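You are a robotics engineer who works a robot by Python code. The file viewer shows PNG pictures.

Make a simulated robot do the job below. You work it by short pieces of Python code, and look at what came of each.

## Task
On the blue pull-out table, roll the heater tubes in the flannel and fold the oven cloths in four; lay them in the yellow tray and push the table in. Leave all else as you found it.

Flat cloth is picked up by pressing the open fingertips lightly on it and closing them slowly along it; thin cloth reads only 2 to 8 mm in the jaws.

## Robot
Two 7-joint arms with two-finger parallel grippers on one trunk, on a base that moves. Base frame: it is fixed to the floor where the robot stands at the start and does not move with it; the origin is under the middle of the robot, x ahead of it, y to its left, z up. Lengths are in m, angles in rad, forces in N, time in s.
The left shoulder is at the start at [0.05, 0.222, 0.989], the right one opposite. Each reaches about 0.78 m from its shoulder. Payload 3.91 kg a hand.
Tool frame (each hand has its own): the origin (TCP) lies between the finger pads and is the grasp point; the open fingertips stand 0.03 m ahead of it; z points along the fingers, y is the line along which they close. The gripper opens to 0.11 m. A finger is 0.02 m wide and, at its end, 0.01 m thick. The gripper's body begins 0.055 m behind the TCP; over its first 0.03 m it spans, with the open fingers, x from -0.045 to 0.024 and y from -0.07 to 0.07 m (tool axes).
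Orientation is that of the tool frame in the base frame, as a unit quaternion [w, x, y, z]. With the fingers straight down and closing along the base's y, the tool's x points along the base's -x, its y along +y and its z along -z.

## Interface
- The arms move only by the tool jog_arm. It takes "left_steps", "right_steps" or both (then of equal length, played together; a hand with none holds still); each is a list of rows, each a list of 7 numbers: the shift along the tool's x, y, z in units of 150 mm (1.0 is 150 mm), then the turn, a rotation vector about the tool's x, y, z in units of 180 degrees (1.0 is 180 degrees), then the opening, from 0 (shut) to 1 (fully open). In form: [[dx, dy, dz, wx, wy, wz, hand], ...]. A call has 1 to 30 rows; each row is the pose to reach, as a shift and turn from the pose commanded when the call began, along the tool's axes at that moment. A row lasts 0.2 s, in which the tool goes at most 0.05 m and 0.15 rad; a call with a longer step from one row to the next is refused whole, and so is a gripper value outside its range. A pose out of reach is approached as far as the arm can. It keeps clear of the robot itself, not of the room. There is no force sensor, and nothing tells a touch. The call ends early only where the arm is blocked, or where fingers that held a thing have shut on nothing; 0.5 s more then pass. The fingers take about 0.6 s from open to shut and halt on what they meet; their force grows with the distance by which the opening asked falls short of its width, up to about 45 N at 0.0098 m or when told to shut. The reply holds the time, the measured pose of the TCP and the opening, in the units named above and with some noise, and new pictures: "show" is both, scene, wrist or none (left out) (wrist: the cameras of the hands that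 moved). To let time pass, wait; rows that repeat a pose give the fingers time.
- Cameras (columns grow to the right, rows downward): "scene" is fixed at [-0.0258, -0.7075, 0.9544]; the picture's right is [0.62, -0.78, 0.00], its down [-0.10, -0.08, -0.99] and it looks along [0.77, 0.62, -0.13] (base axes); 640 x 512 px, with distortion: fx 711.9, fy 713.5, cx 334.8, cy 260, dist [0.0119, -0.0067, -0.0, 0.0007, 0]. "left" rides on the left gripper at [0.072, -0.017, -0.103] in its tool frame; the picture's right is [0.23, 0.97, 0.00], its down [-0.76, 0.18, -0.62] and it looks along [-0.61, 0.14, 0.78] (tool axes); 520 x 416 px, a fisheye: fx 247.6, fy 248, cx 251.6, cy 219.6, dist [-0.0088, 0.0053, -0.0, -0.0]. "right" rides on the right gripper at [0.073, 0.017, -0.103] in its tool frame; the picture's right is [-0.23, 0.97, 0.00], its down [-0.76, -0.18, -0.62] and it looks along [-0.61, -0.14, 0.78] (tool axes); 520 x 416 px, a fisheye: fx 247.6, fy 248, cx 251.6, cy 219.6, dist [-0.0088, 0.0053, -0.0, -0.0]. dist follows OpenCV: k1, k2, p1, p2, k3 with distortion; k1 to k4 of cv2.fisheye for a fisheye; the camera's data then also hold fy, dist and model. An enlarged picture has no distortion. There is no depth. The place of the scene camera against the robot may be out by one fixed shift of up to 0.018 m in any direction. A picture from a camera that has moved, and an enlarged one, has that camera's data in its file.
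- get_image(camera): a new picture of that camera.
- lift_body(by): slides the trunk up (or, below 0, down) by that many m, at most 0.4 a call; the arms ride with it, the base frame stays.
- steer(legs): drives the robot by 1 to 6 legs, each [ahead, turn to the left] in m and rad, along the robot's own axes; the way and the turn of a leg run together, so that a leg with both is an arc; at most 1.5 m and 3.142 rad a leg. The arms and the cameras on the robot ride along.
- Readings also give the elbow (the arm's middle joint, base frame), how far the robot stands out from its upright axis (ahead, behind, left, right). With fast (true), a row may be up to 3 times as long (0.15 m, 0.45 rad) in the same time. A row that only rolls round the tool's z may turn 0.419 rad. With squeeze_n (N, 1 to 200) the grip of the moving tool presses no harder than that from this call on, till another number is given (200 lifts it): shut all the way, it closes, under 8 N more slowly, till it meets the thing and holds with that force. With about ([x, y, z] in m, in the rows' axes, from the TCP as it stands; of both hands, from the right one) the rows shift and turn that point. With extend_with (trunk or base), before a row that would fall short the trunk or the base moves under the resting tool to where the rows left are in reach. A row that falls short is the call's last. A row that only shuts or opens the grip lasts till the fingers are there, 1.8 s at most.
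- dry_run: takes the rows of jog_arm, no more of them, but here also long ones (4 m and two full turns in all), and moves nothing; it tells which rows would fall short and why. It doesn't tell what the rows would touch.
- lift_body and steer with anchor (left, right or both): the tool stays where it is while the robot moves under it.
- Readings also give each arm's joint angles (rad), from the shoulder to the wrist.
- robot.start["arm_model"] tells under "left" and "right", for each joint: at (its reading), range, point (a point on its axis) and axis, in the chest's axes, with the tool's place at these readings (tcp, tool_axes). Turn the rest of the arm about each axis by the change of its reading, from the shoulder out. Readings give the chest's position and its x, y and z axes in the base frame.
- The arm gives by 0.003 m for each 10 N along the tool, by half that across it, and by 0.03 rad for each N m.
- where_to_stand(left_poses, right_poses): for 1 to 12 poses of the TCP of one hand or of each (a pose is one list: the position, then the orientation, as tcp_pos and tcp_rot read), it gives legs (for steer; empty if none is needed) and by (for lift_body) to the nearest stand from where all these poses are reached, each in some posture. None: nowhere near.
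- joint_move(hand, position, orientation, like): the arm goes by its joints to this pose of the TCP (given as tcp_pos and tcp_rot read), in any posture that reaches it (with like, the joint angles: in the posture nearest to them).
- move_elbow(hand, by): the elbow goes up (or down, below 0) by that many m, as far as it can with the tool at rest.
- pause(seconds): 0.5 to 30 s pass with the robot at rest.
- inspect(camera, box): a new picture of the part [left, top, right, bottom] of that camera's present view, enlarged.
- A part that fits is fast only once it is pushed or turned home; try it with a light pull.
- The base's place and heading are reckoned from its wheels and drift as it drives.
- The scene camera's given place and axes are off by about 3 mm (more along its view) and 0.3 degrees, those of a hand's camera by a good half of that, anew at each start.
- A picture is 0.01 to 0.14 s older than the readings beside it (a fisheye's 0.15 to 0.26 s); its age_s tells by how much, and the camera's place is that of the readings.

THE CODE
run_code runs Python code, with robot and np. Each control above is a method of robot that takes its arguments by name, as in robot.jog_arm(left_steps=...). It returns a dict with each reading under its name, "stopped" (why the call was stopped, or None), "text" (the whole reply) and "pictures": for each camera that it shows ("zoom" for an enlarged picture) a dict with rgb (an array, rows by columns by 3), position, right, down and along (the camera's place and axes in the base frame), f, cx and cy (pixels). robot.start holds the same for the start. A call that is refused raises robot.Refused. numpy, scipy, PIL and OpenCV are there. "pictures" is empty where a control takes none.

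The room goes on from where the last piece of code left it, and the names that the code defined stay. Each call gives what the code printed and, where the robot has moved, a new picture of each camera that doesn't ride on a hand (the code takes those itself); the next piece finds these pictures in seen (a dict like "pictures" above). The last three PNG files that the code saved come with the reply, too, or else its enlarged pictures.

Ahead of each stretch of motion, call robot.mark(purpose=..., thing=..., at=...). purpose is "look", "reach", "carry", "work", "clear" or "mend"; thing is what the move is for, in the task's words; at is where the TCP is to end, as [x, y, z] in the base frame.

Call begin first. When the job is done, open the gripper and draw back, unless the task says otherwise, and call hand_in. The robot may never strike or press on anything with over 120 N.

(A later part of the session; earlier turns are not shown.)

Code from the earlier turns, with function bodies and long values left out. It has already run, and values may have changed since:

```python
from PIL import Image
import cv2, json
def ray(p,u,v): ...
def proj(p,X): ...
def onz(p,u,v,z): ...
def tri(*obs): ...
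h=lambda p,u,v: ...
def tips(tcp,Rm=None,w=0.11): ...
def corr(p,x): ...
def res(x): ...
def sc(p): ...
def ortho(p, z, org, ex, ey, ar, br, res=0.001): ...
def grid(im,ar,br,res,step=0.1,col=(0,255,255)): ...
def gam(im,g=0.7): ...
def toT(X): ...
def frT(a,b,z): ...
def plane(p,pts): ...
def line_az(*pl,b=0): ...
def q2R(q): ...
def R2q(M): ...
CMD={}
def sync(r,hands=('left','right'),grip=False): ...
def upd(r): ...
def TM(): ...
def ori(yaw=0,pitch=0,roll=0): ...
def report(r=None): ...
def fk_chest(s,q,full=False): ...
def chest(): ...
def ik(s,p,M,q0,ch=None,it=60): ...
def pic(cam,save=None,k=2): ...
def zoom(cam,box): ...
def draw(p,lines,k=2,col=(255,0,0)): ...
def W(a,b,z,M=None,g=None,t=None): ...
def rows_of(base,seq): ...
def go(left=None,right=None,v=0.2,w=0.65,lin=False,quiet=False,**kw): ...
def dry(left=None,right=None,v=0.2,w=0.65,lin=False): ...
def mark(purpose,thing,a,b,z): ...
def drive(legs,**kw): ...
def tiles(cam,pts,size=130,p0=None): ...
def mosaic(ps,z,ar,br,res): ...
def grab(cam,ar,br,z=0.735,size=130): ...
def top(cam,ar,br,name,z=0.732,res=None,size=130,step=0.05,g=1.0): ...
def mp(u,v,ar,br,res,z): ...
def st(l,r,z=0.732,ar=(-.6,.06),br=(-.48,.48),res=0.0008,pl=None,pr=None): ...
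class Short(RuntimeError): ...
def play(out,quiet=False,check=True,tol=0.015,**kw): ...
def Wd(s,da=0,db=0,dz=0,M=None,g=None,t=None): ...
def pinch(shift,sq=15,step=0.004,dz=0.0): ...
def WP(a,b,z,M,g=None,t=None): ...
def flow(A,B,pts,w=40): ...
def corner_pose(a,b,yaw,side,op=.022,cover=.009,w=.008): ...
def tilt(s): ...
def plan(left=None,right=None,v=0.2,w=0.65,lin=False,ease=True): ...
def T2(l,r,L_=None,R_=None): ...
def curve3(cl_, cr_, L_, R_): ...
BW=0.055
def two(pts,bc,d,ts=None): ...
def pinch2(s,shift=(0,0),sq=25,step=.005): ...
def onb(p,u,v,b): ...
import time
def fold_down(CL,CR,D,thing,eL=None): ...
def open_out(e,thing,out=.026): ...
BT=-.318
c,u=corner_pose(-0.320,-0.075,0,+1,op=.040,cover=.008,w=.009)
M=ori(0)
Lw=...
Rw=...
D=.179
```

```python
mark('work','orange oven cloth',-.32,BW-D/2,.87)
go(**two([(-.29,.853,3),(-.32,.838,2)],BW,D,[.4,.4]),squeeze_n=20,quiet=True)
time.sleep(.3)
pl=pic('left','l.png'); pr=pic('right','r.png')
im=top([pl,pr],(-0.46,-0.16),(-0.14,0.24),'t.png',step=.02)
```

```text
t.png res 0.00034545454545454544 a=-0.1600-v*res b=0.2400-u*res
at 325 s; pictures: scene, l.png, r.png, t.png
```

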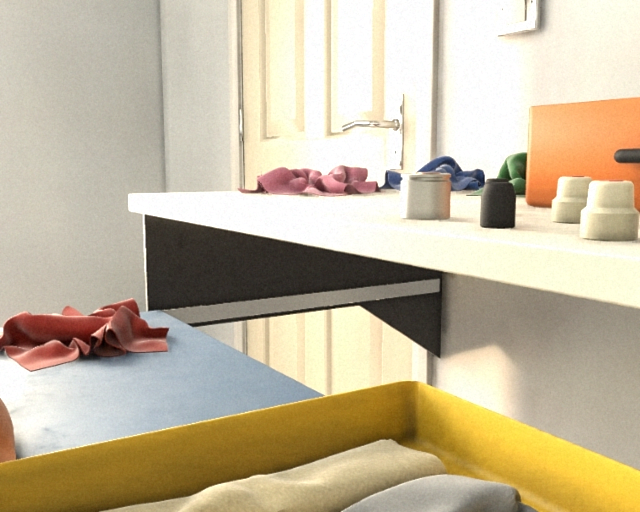

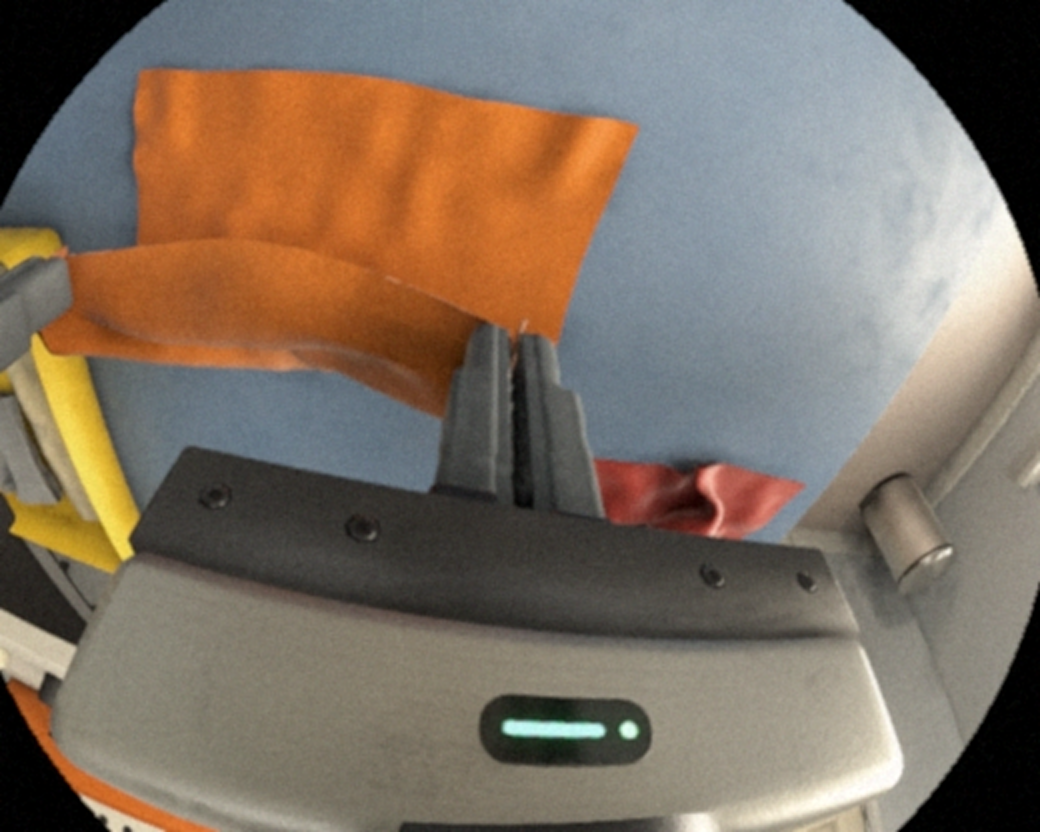

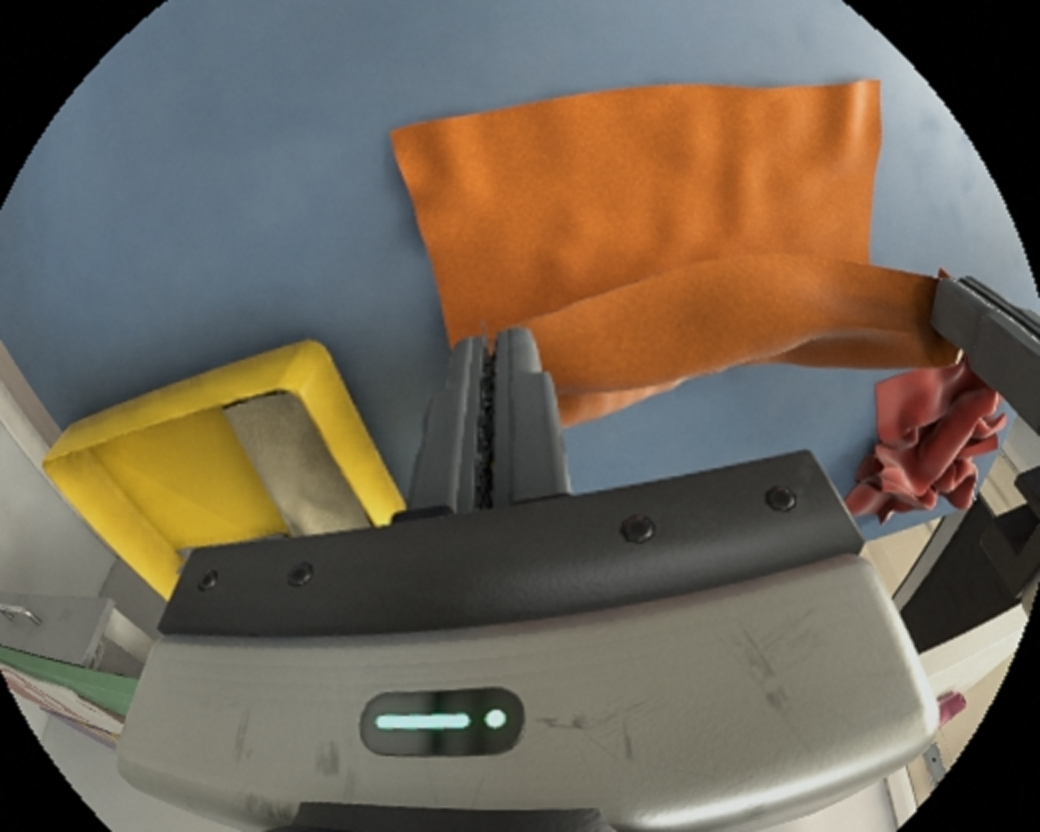

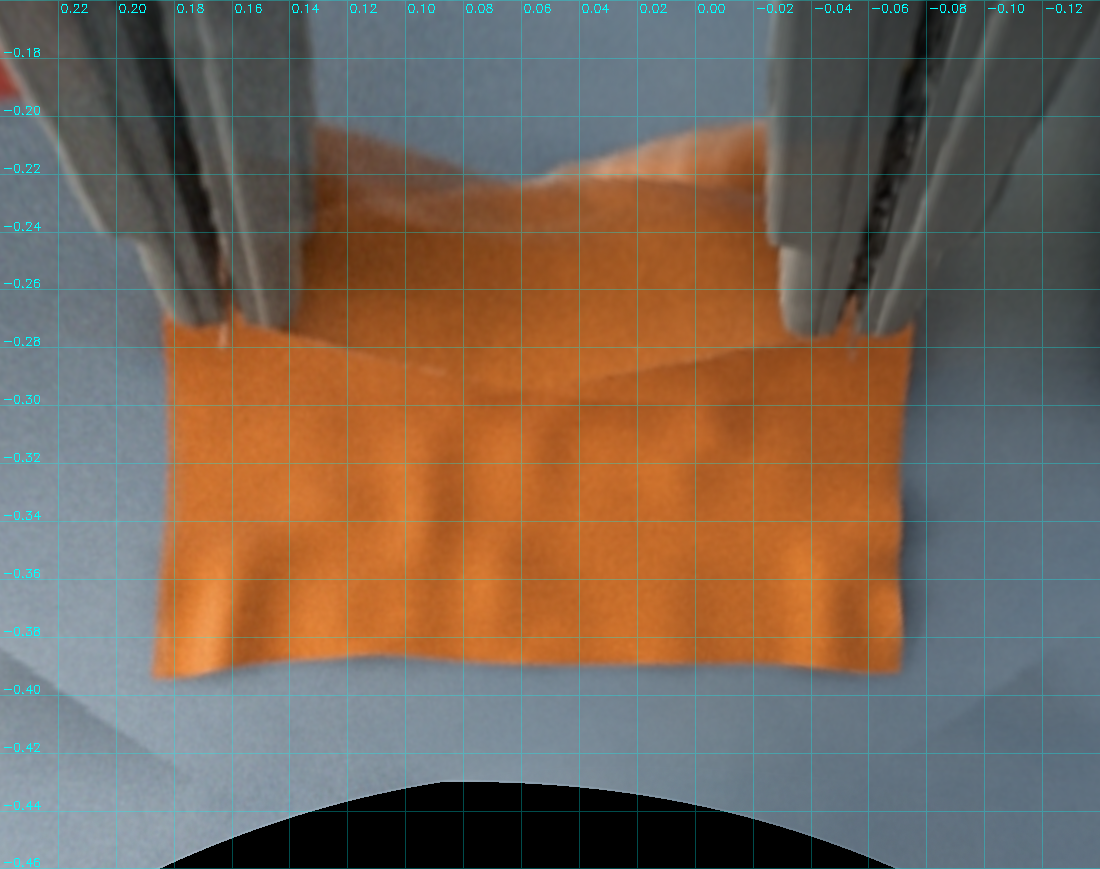

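```python
e_,n_,m_,M_=fold_down(np.array([-.392,.187]),np.array([-.390,-.071]),D,'orange oven cloth')
def open_out(e,thing,out=.026,zl=.7634,zr=.7642):
    L0=toT(CMD['left'][0]); R0=toT(CMD['right'][0])
    for s in ('left','right'): CMD[s][2]=.004/.11
    Lw=[];Rw=[]
    for f,g in ((.22,.012),(.48,.022),(.75,.032),(1,.042)):
        d=e*out*f
        Lw.append(W(L0[0]+d[0],L0[1]+d[1],zl,None,g,.2)); Rw.append(W(R0[0]-d[0],R0[1]-d[1],zr,None,g,.2))
    d=e*(out+.002)
    Lw.append(W(L0[0]+d[0],L0[1]+d[1],zl+.001,None,.044,.4)); Rw.append(W(R0[0]-d[0],R0[1]-d[1],zr+.001,None,.044,.4))
    d=e*(out+.006)
    Lw.append(W(L0[0]+d[0],L0[1]+d[1],.80,None,.044,.4)); Rw.append(W(R0[0]-d[0],R0[1]-d[1],.80,None,.044,.4))
    mark('clear',thing,R0[0]-d[0],R0[1]-d[1],.80)
    go(left=Lw,right=Rw,lin=True,quiet=True)
open_out(e_,'orange oven cloth')
mark('reach','orange oven cloth',-.32,.05,.86)
go(left=[W(-.35,.215,.85,ori(0),.04),W(-.33,.255,.86,ori(0),.04)],right=[W(-.36,-.03,.845,ori(0),.05),W(-.32,.05,.86,ori(0),.05)])
time.sleep(.3)
pl=pic('left','l.png'); pr=pic('right','r.png')
im=top([pr],(-0.46,-0.16),(-0.14,0.24),'t.png',step=.02)
```

```text
left T [-0.3837  0.1456  0.7634] err [ 0.002  -0.     -0.0001] rot err 0.009 w 0.0024 q [1.747, 0.469, -1.901, 1.936, -1.513, 1.29, -1.698] elb [-0.443  0.415  1.034]
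right T [-0.382  -0.0305  0.7628] err [ 0.0003 -0.001  -0.0007] rot err 0.005 w 0.0024 q [1.747, 0.595, -1.911, 1.99, 1.609, -1.29, 1.36] elb [-0.458 -0.299  1.031]
base [-0.7625  0.0751  0.    ] 0.02 chest [-0.2471, 0.0272, 0.9924] clock 326.9 stopped None
left T [-0.3281  0.2548  0.8607] err [ 0.0019 -0.0002  0.0007] rot err 0.007 w 0.0396 q [1.923, 0.759, -1.831, 1.817, -1.333, 1.501, -2.121] elb [-0.497  0.488  1.067]
right T [-0.3204  0.0503  0.8587] err [-0.0004  0.0003 -0.0013] rot err 0.003 w 0.0506 q [1.859, 0.295, -1.758, 1.569, 1.847, -1.471, 1.237] elb [-0.433 -0.215  1.071]
base [-0.7625  0.0751  0.    ] 0.02 chest [-0.2469, 0.0272, 0.9925] clock 330.7 stopped None
t.png res 0.00034545454545454544 a=-0.1600-v*res b=0.2400-u*res
at 331 s; pictures: scene, l.png, r.png, t.png
```

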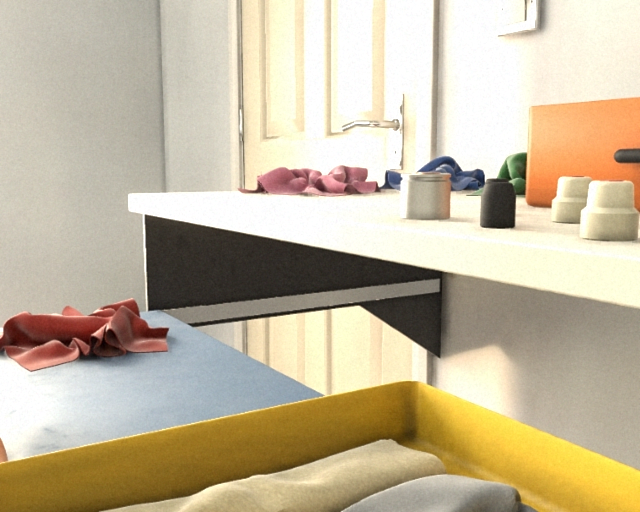

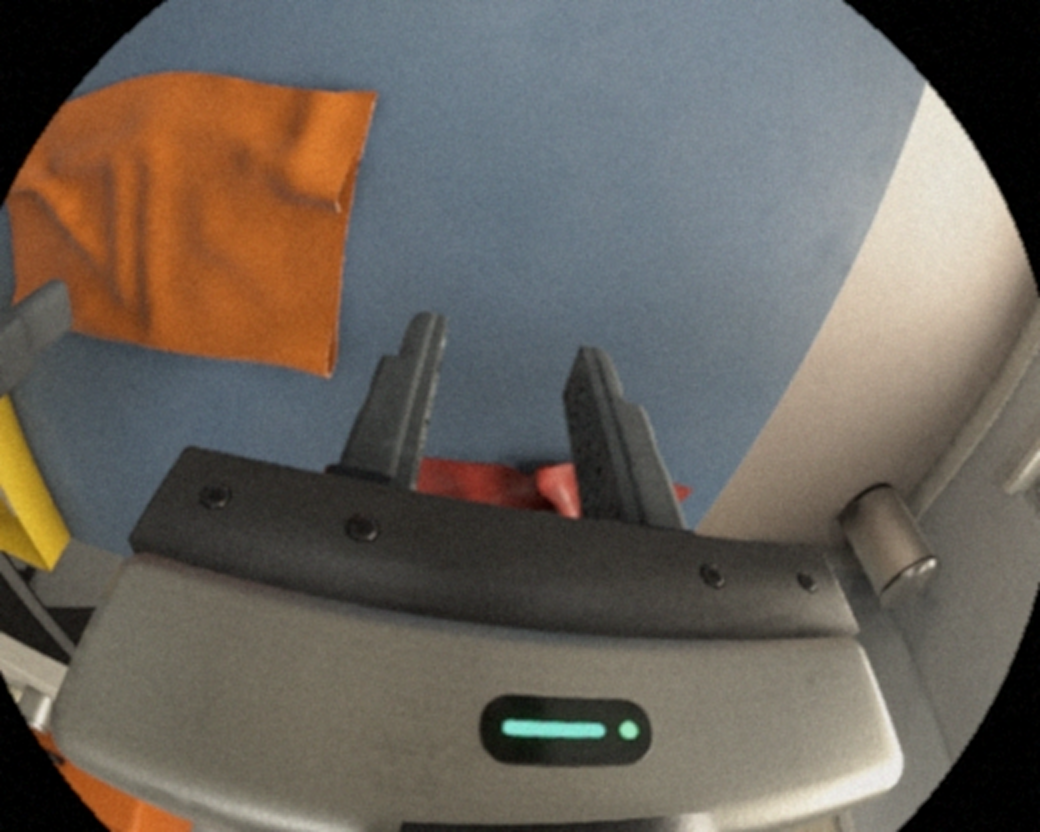

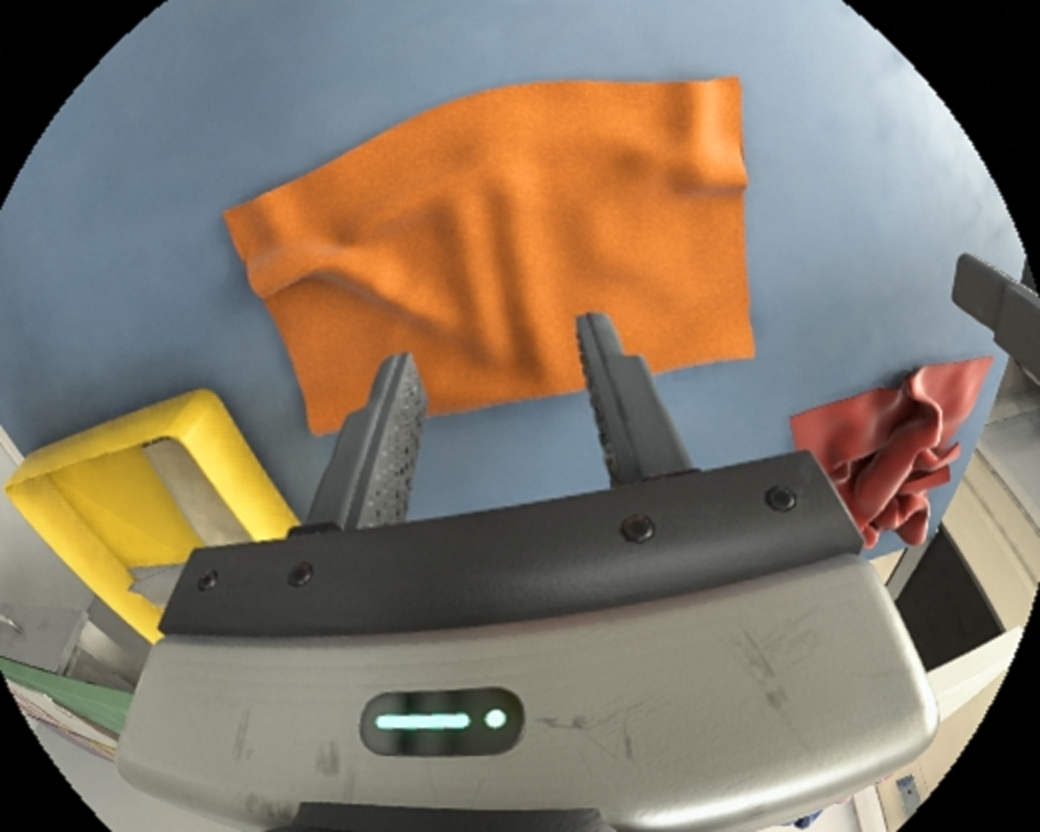

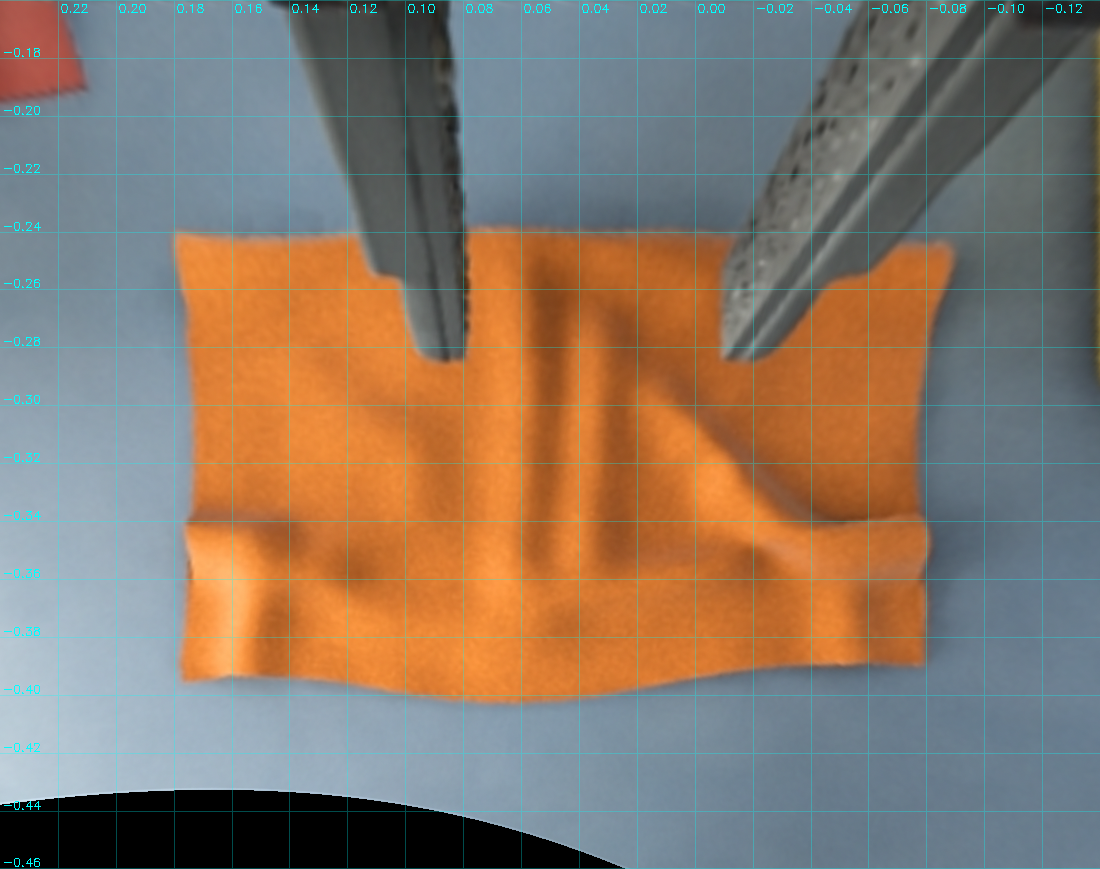

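```python
M=ori(0); cc=np.array([-.322,.048])
mark('reach','orange oven cloth',cc[0],cc[1],.760)
go(right=[W(cc[0],cc[1],.785,M,.052,t=.6),W(cc[0],cc[1],.7595,M,.052,t=.4)],quiet=True)
mark('work','orange oven cloth',cc[0],cc[1],.760)
pinch2('right',sq=35,step=.0065)
time.sleep(.5)
zr=zoom('right',[165,50,355,260]); Image.fromarray(cv2.resize(zr['rgb'],None,fx=2,fy=2,interpolation=cv2.INTER_CUBIC)).save('b.png')
zl=zoom('left',[0,20,190,200]); Image.fromarray(cv2.resize(zl['rgb'],None,fx=2,fy=2,interpolation=cv2.INTER_CUBIC)).save('a.png')
```

```text
right width 0.0033 z 0.7625 clock 335.5
at 336 s; pictures: scene, b.png, a.png
```

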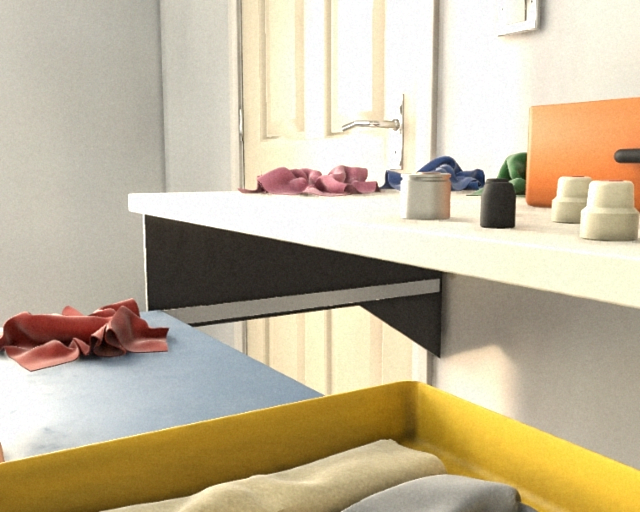

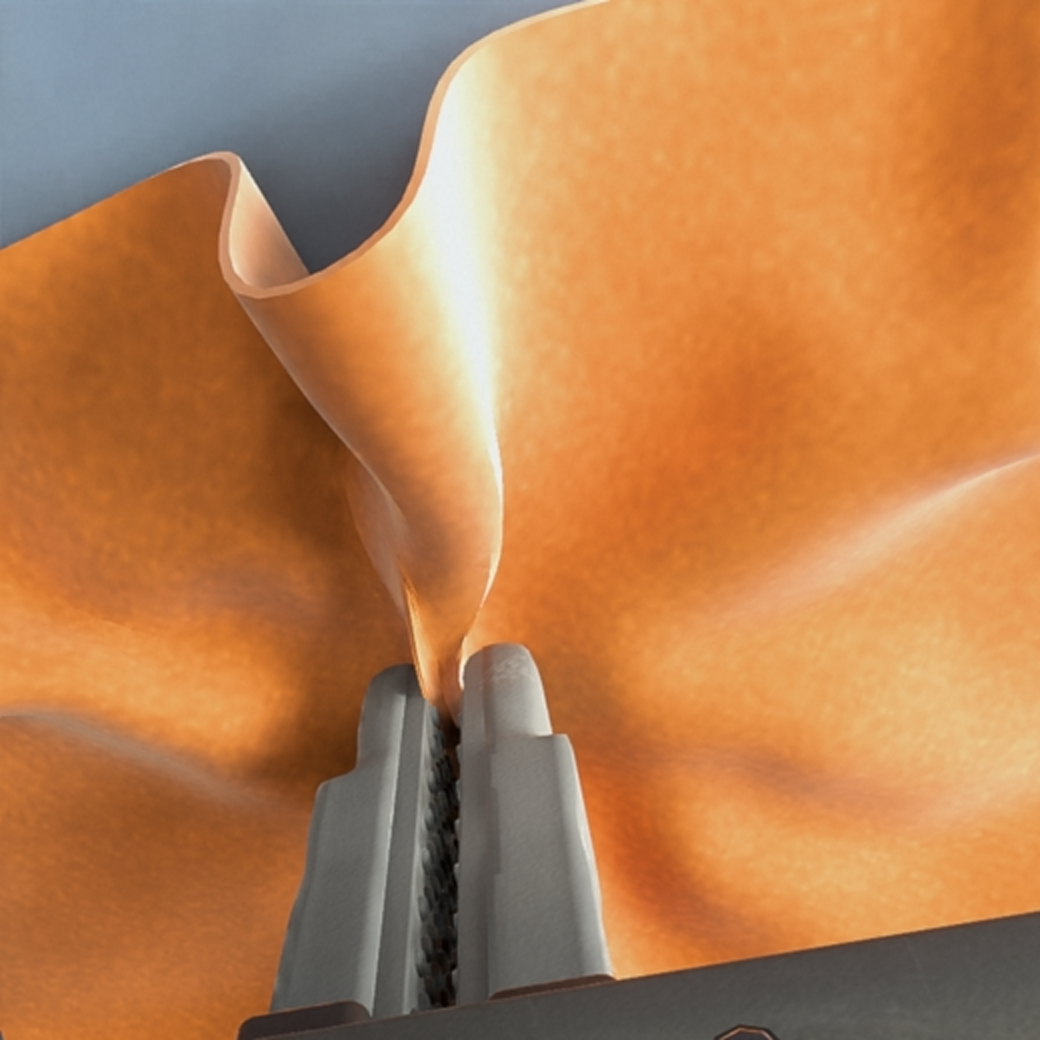

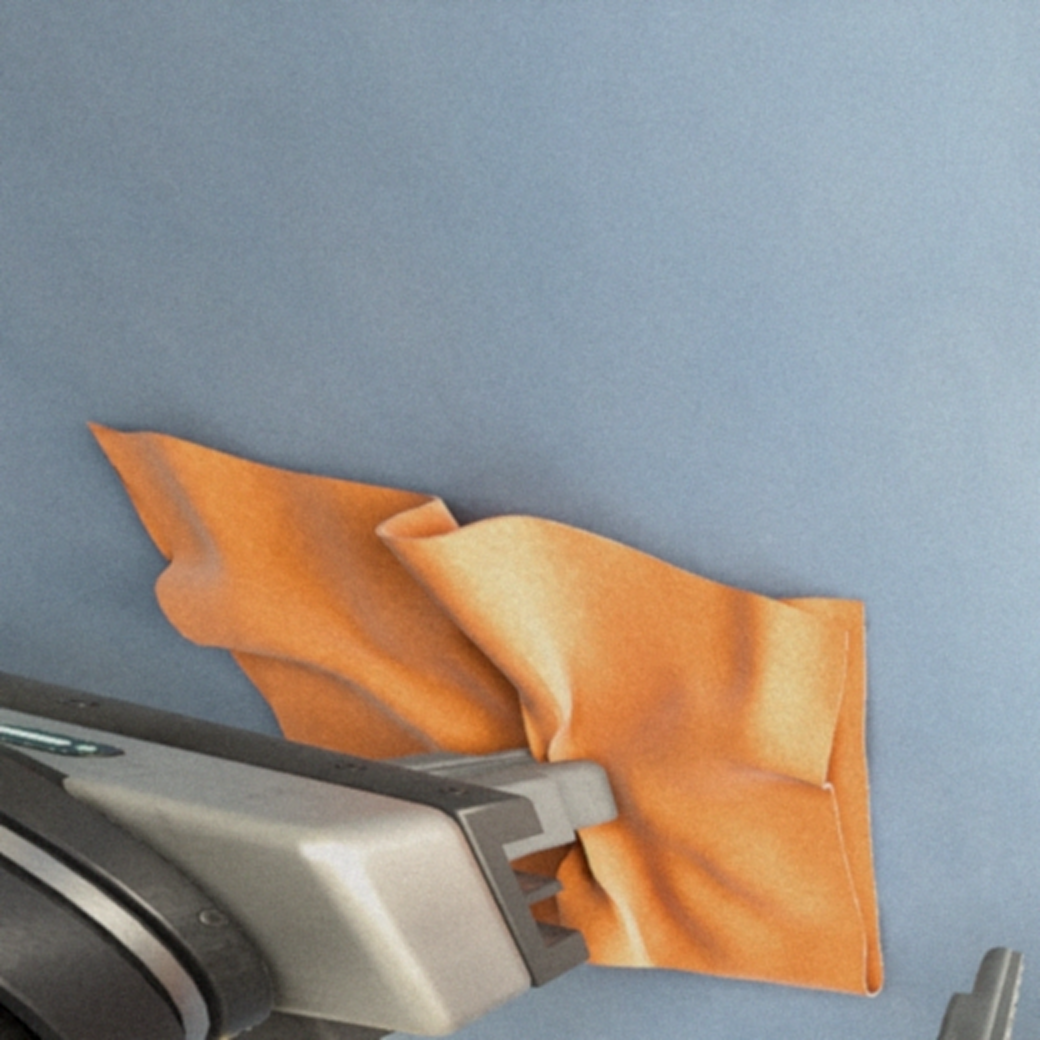

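```python
for n,p_ in (('near-left bottom',(865,602)),('near-left top',(848,632)),('far-left',(875,995)),('near-right',(90,422)),('left mid bottom',(868,790))): print(n,toT(onz(*h(zl,*p_),.733)))
pr=pic('right','r.png')
im=top('right',(-0.43,-0.20),(-0.10,0.20),'t.png',step=.02)
r=robot.pause(seconds=.5); print(r['right_gripper_width'])
```

```text
near-left bottom [-0.403   0.1616  0.733 ]
near-left top [-0.3939  0.1558  0.733 ]
far-left [-0.2511  0.1624  0.733 ]
near-right [-0.3902 -0.0527  0.733 ]
left mid bottom [-0.3464  0.1612  0.733 ]
t.png res 0.0002727272727272728 a=-0.2000-v*res b=0.2000-u*res
0.0033
at 336 s; pictures: scene, r.png, t.png
```

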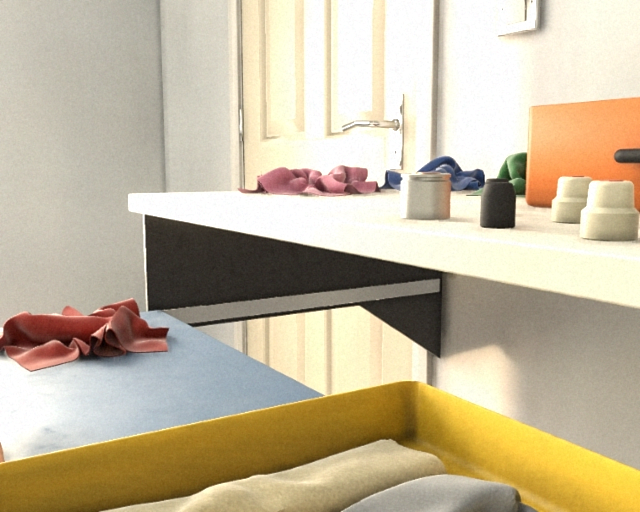

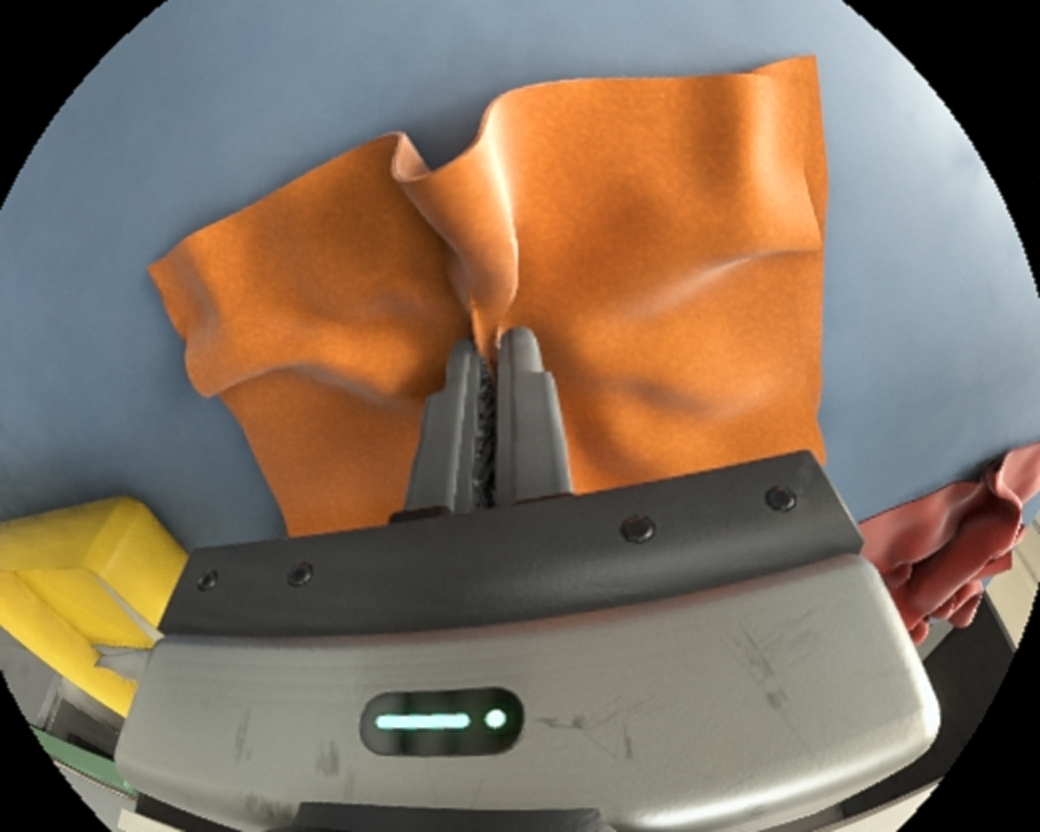

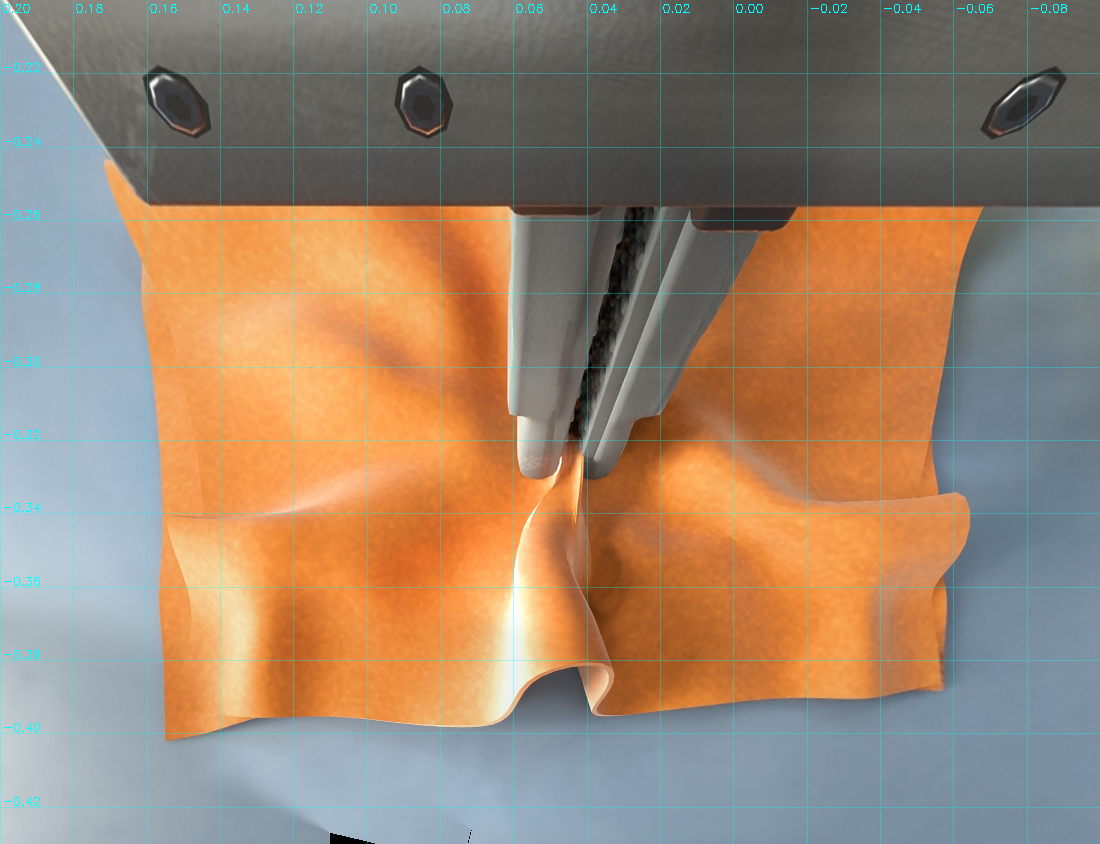

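```python
mark('carry','orange oven cloth',cc[0],cc[1],.807)
go(right=[W(cc[0],cc[1],.807,M,0,t=.8)],squeeze_n=35)
time.sleep(.4)
pr=pic('right','r.png')
zl=zoom('left',[0,20,190,200]); Image.fromarray(cv2.resize(zl['rgb'],None,fx=2,fy=2,interpolation=cv2.INTER_CUBIC)).save('a.png')
```

```text
left T [-0.3284  0.2543  0.8609] err [ 0.0016 -0.0007  0.0009] rot err 0.008 w 0.0396 q [1.925, 0.757, -1.829, 1.817, -1.332, 1.503, -2.121] elb [-0.497  0.488  1.067]
right T [-0.3222  0.0474  0.8056] err [-0.0002 -0.0006 -0.0014] rot err 0.005 w 0.0033 q [1.784, 0.3, -1.831, 1.602, 1.772, -1.37, 1.262] elb [-0.428 -0.217  1.048]
base [-0.7624  0.0751  0.    ] 0.02 chest [-0.247, 0.0272, 0.9918] clock 337.3 stopped None
at 337 s; pictures: scene, r.png, a.png
```

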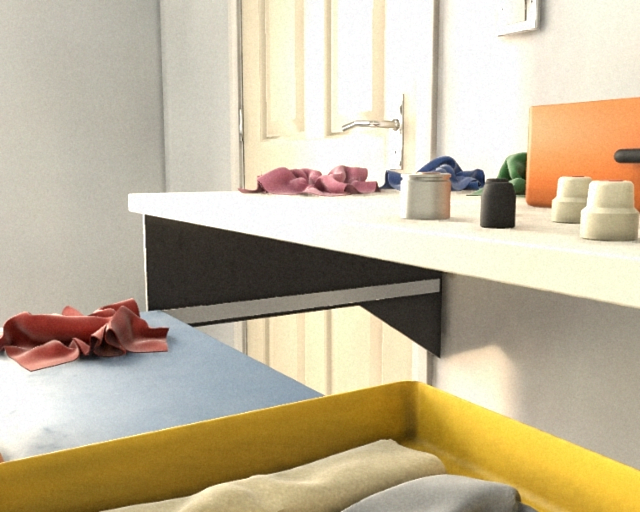

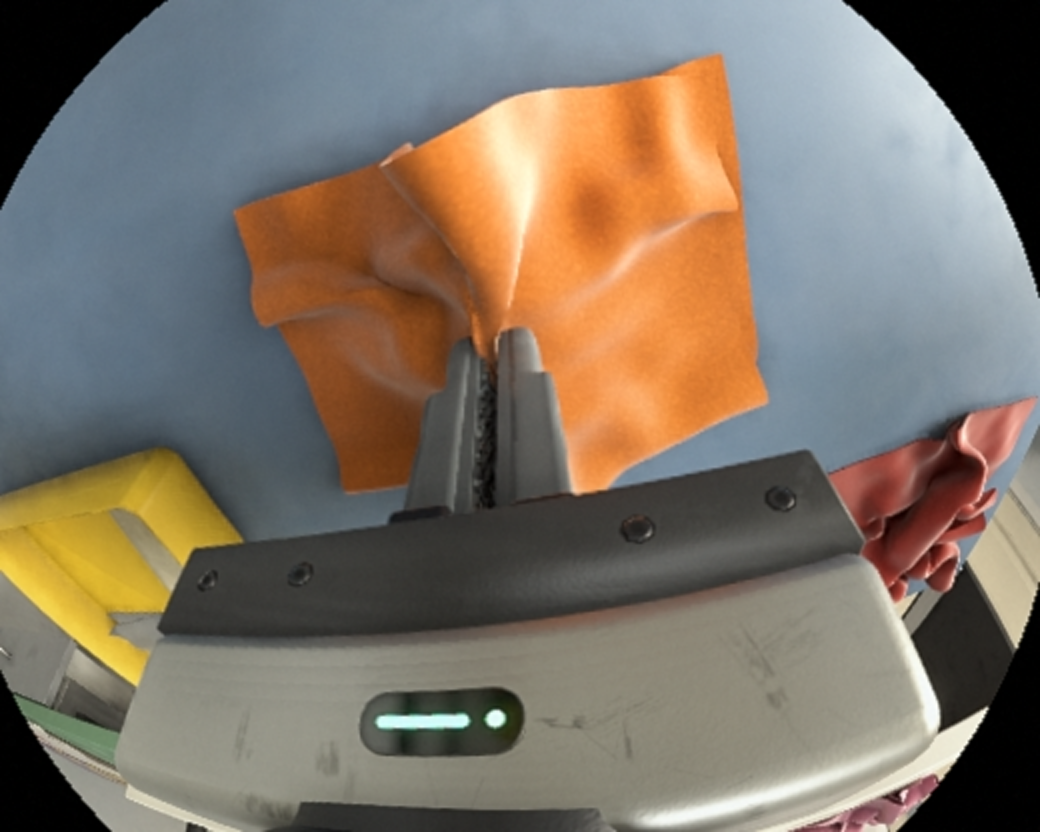

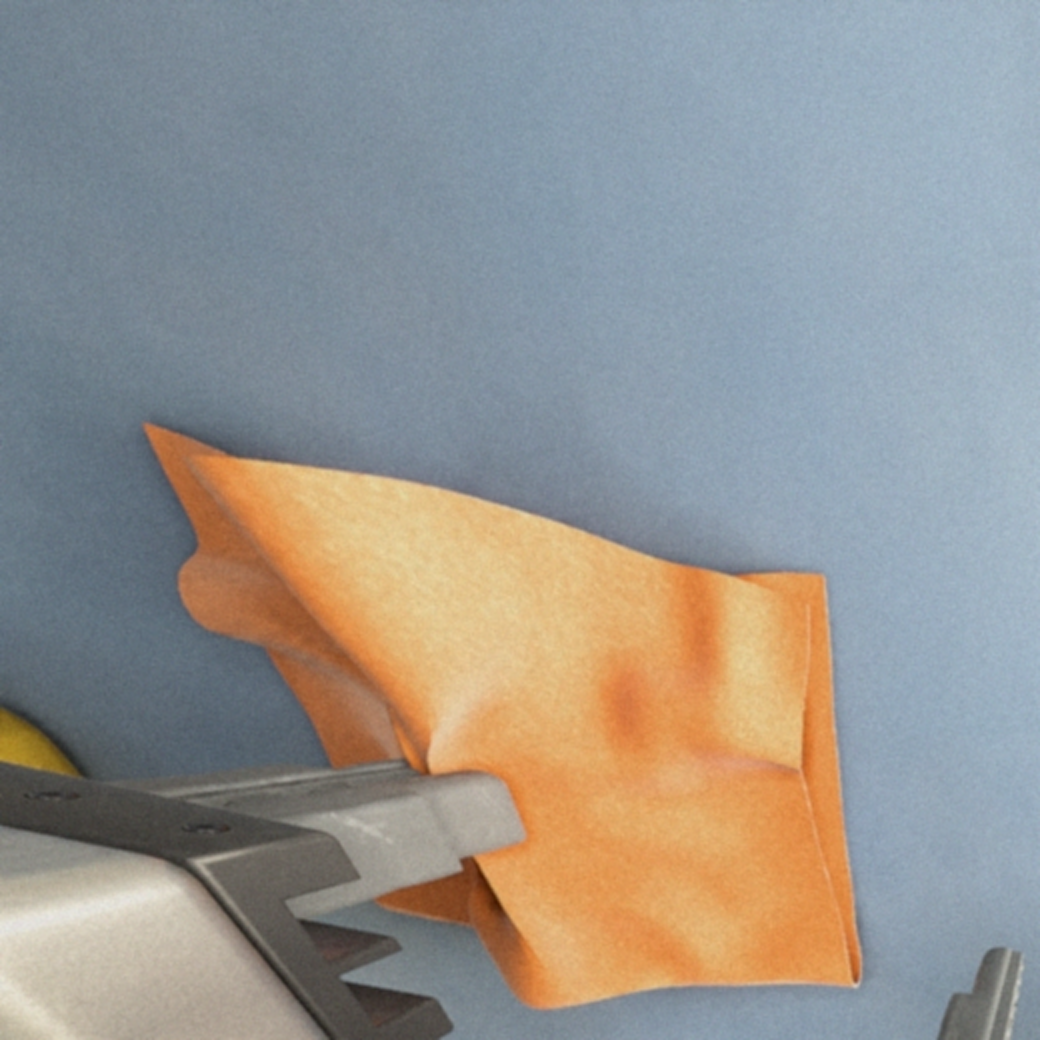

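```python
mark('carry','orange oven cloth',cc[0],cc[1],.855)
go(right=[W(cc[0]-.003,cc[1],.855,M,0,t=.8)],squeeze_n=35)
time.sleep(.4)
pr=pic('right','r.png')
zl=zoom('left',[0,20,190,200]); Image.fromarray(cv2.resize(zl['rgb'],None,fx=2,fy=2,interpolation=cv2.INTER_CUBIC)).save('a.png')
```

```text
left T [-0.3284  0.2543  0.8609] err [ 0.0016 -0.0007  0.0009] rot err 0.008 w 0.0396 q [1.925, 0.757, -1.829, 1.817, -1.332, 1.503, -2.121] elb [-0.497  0.488  1.067]
right T [-0.3248  0.0477  0.854 ] err [ 0.0002 -0.0003 -0.001 ] rot err 0.006 w 0.0033 q [1.854, 0.309, -1.761, 1.599, 1.84, -1.463, 1.255] elb [-0.433 -0.22   1.069]
base [-0.7625  0.0751  0.    ] 0.02 chest [-0.2471, 0.0272, 0.9918] clock 338.6 stopped None
at 339 s; pictures: scene, r.png, a.png
```

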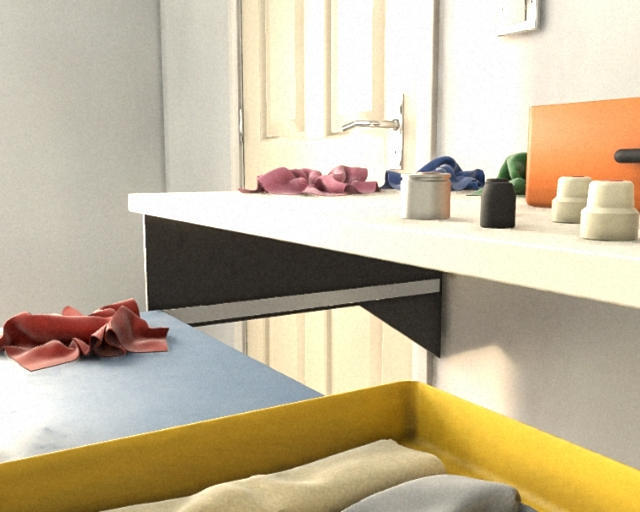

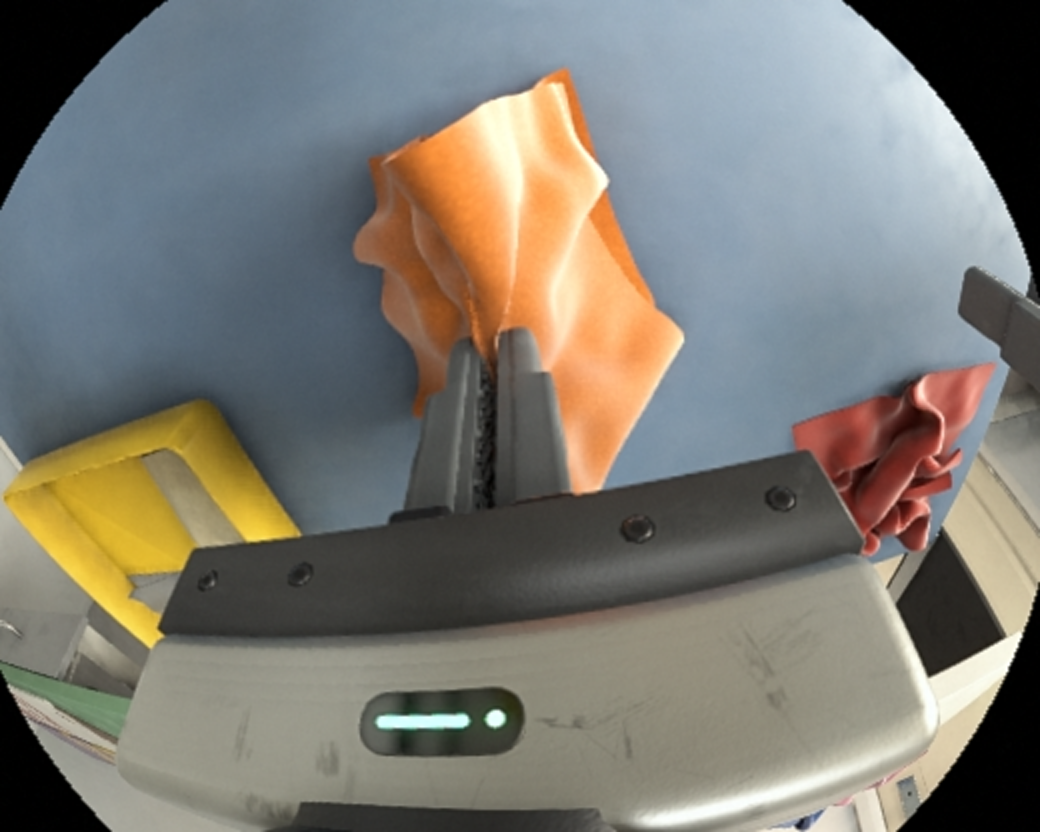

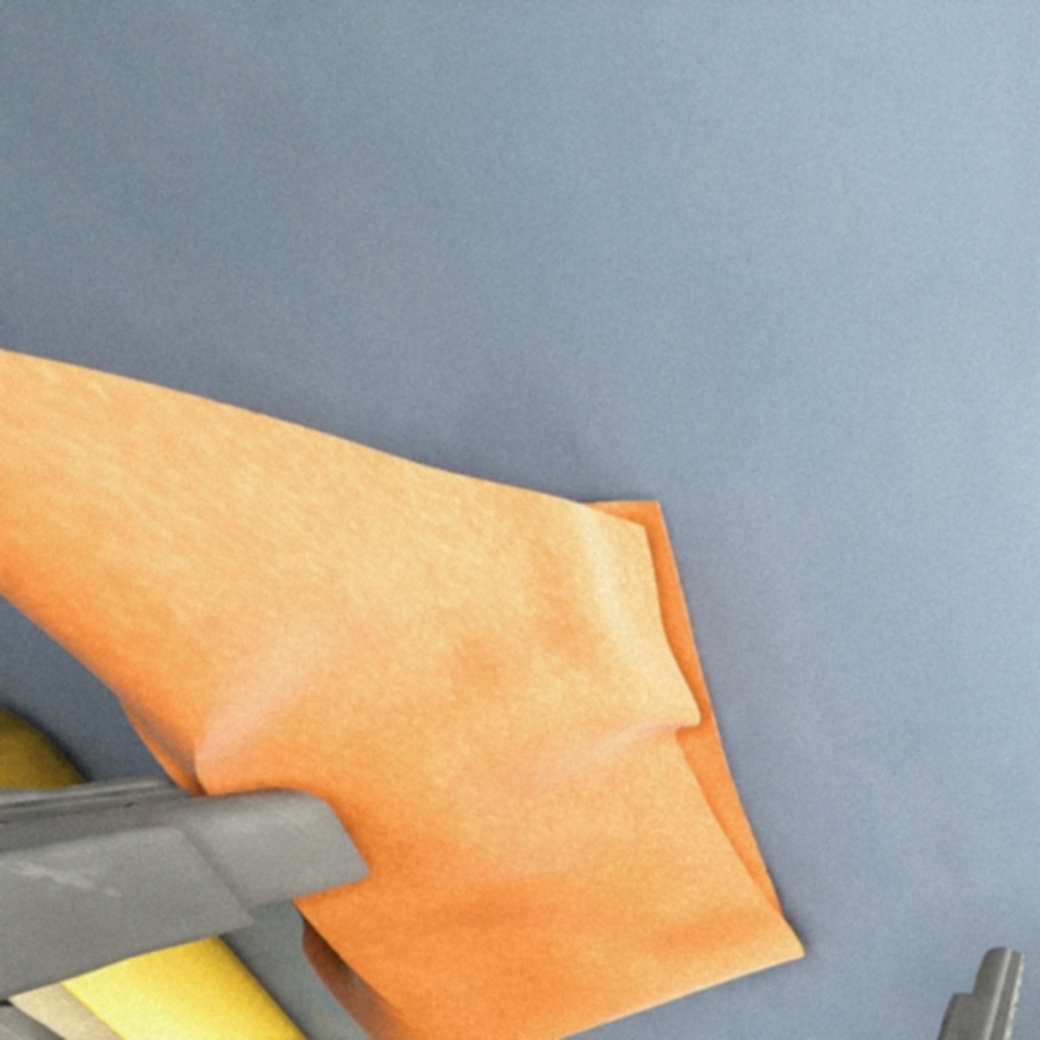

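```python
mark('carry','orange oven cloth',-.365,BT+.01,.912)
go(right=[WP(-.335,.035,.875,ori(5),0),WP(-.36,-.12,.895,ori(45),0),WP(-.365,BT+.01,.882,ori(88),0)],v=.16,squeeze_n=35)
time.sleep(.4)
pr=pic('right','r.png'); ps=pic('scene','s.png')
```

```text
left T [-0.3284  0.2543  0.8609] err [ 0.0016 -0.0007  0.0009] rot err 0.008 w 0.0396 q [1.927, 0.757, -1.829, 1.817, -1.33, 1.503, -2.121] elb [-0.497  0.487  1.066]
right T [-0.3651 -0.3092  0.9109] err [-0.0001 -0.0012 -0.0011] rot err 0.007 w 0.0031 q [1.913, 1.295, -1.611, 1.789, 1.724, -1.826, -1.019] elb [-0.617 -0.429  1.024]
base [-0.7625  0.0751  0.    ] 0.02 chest [-0.2471, 0.0272, 0.991] clock 342.0 stopped None
at 343 s; pictures: scene, r.png, s.png
```

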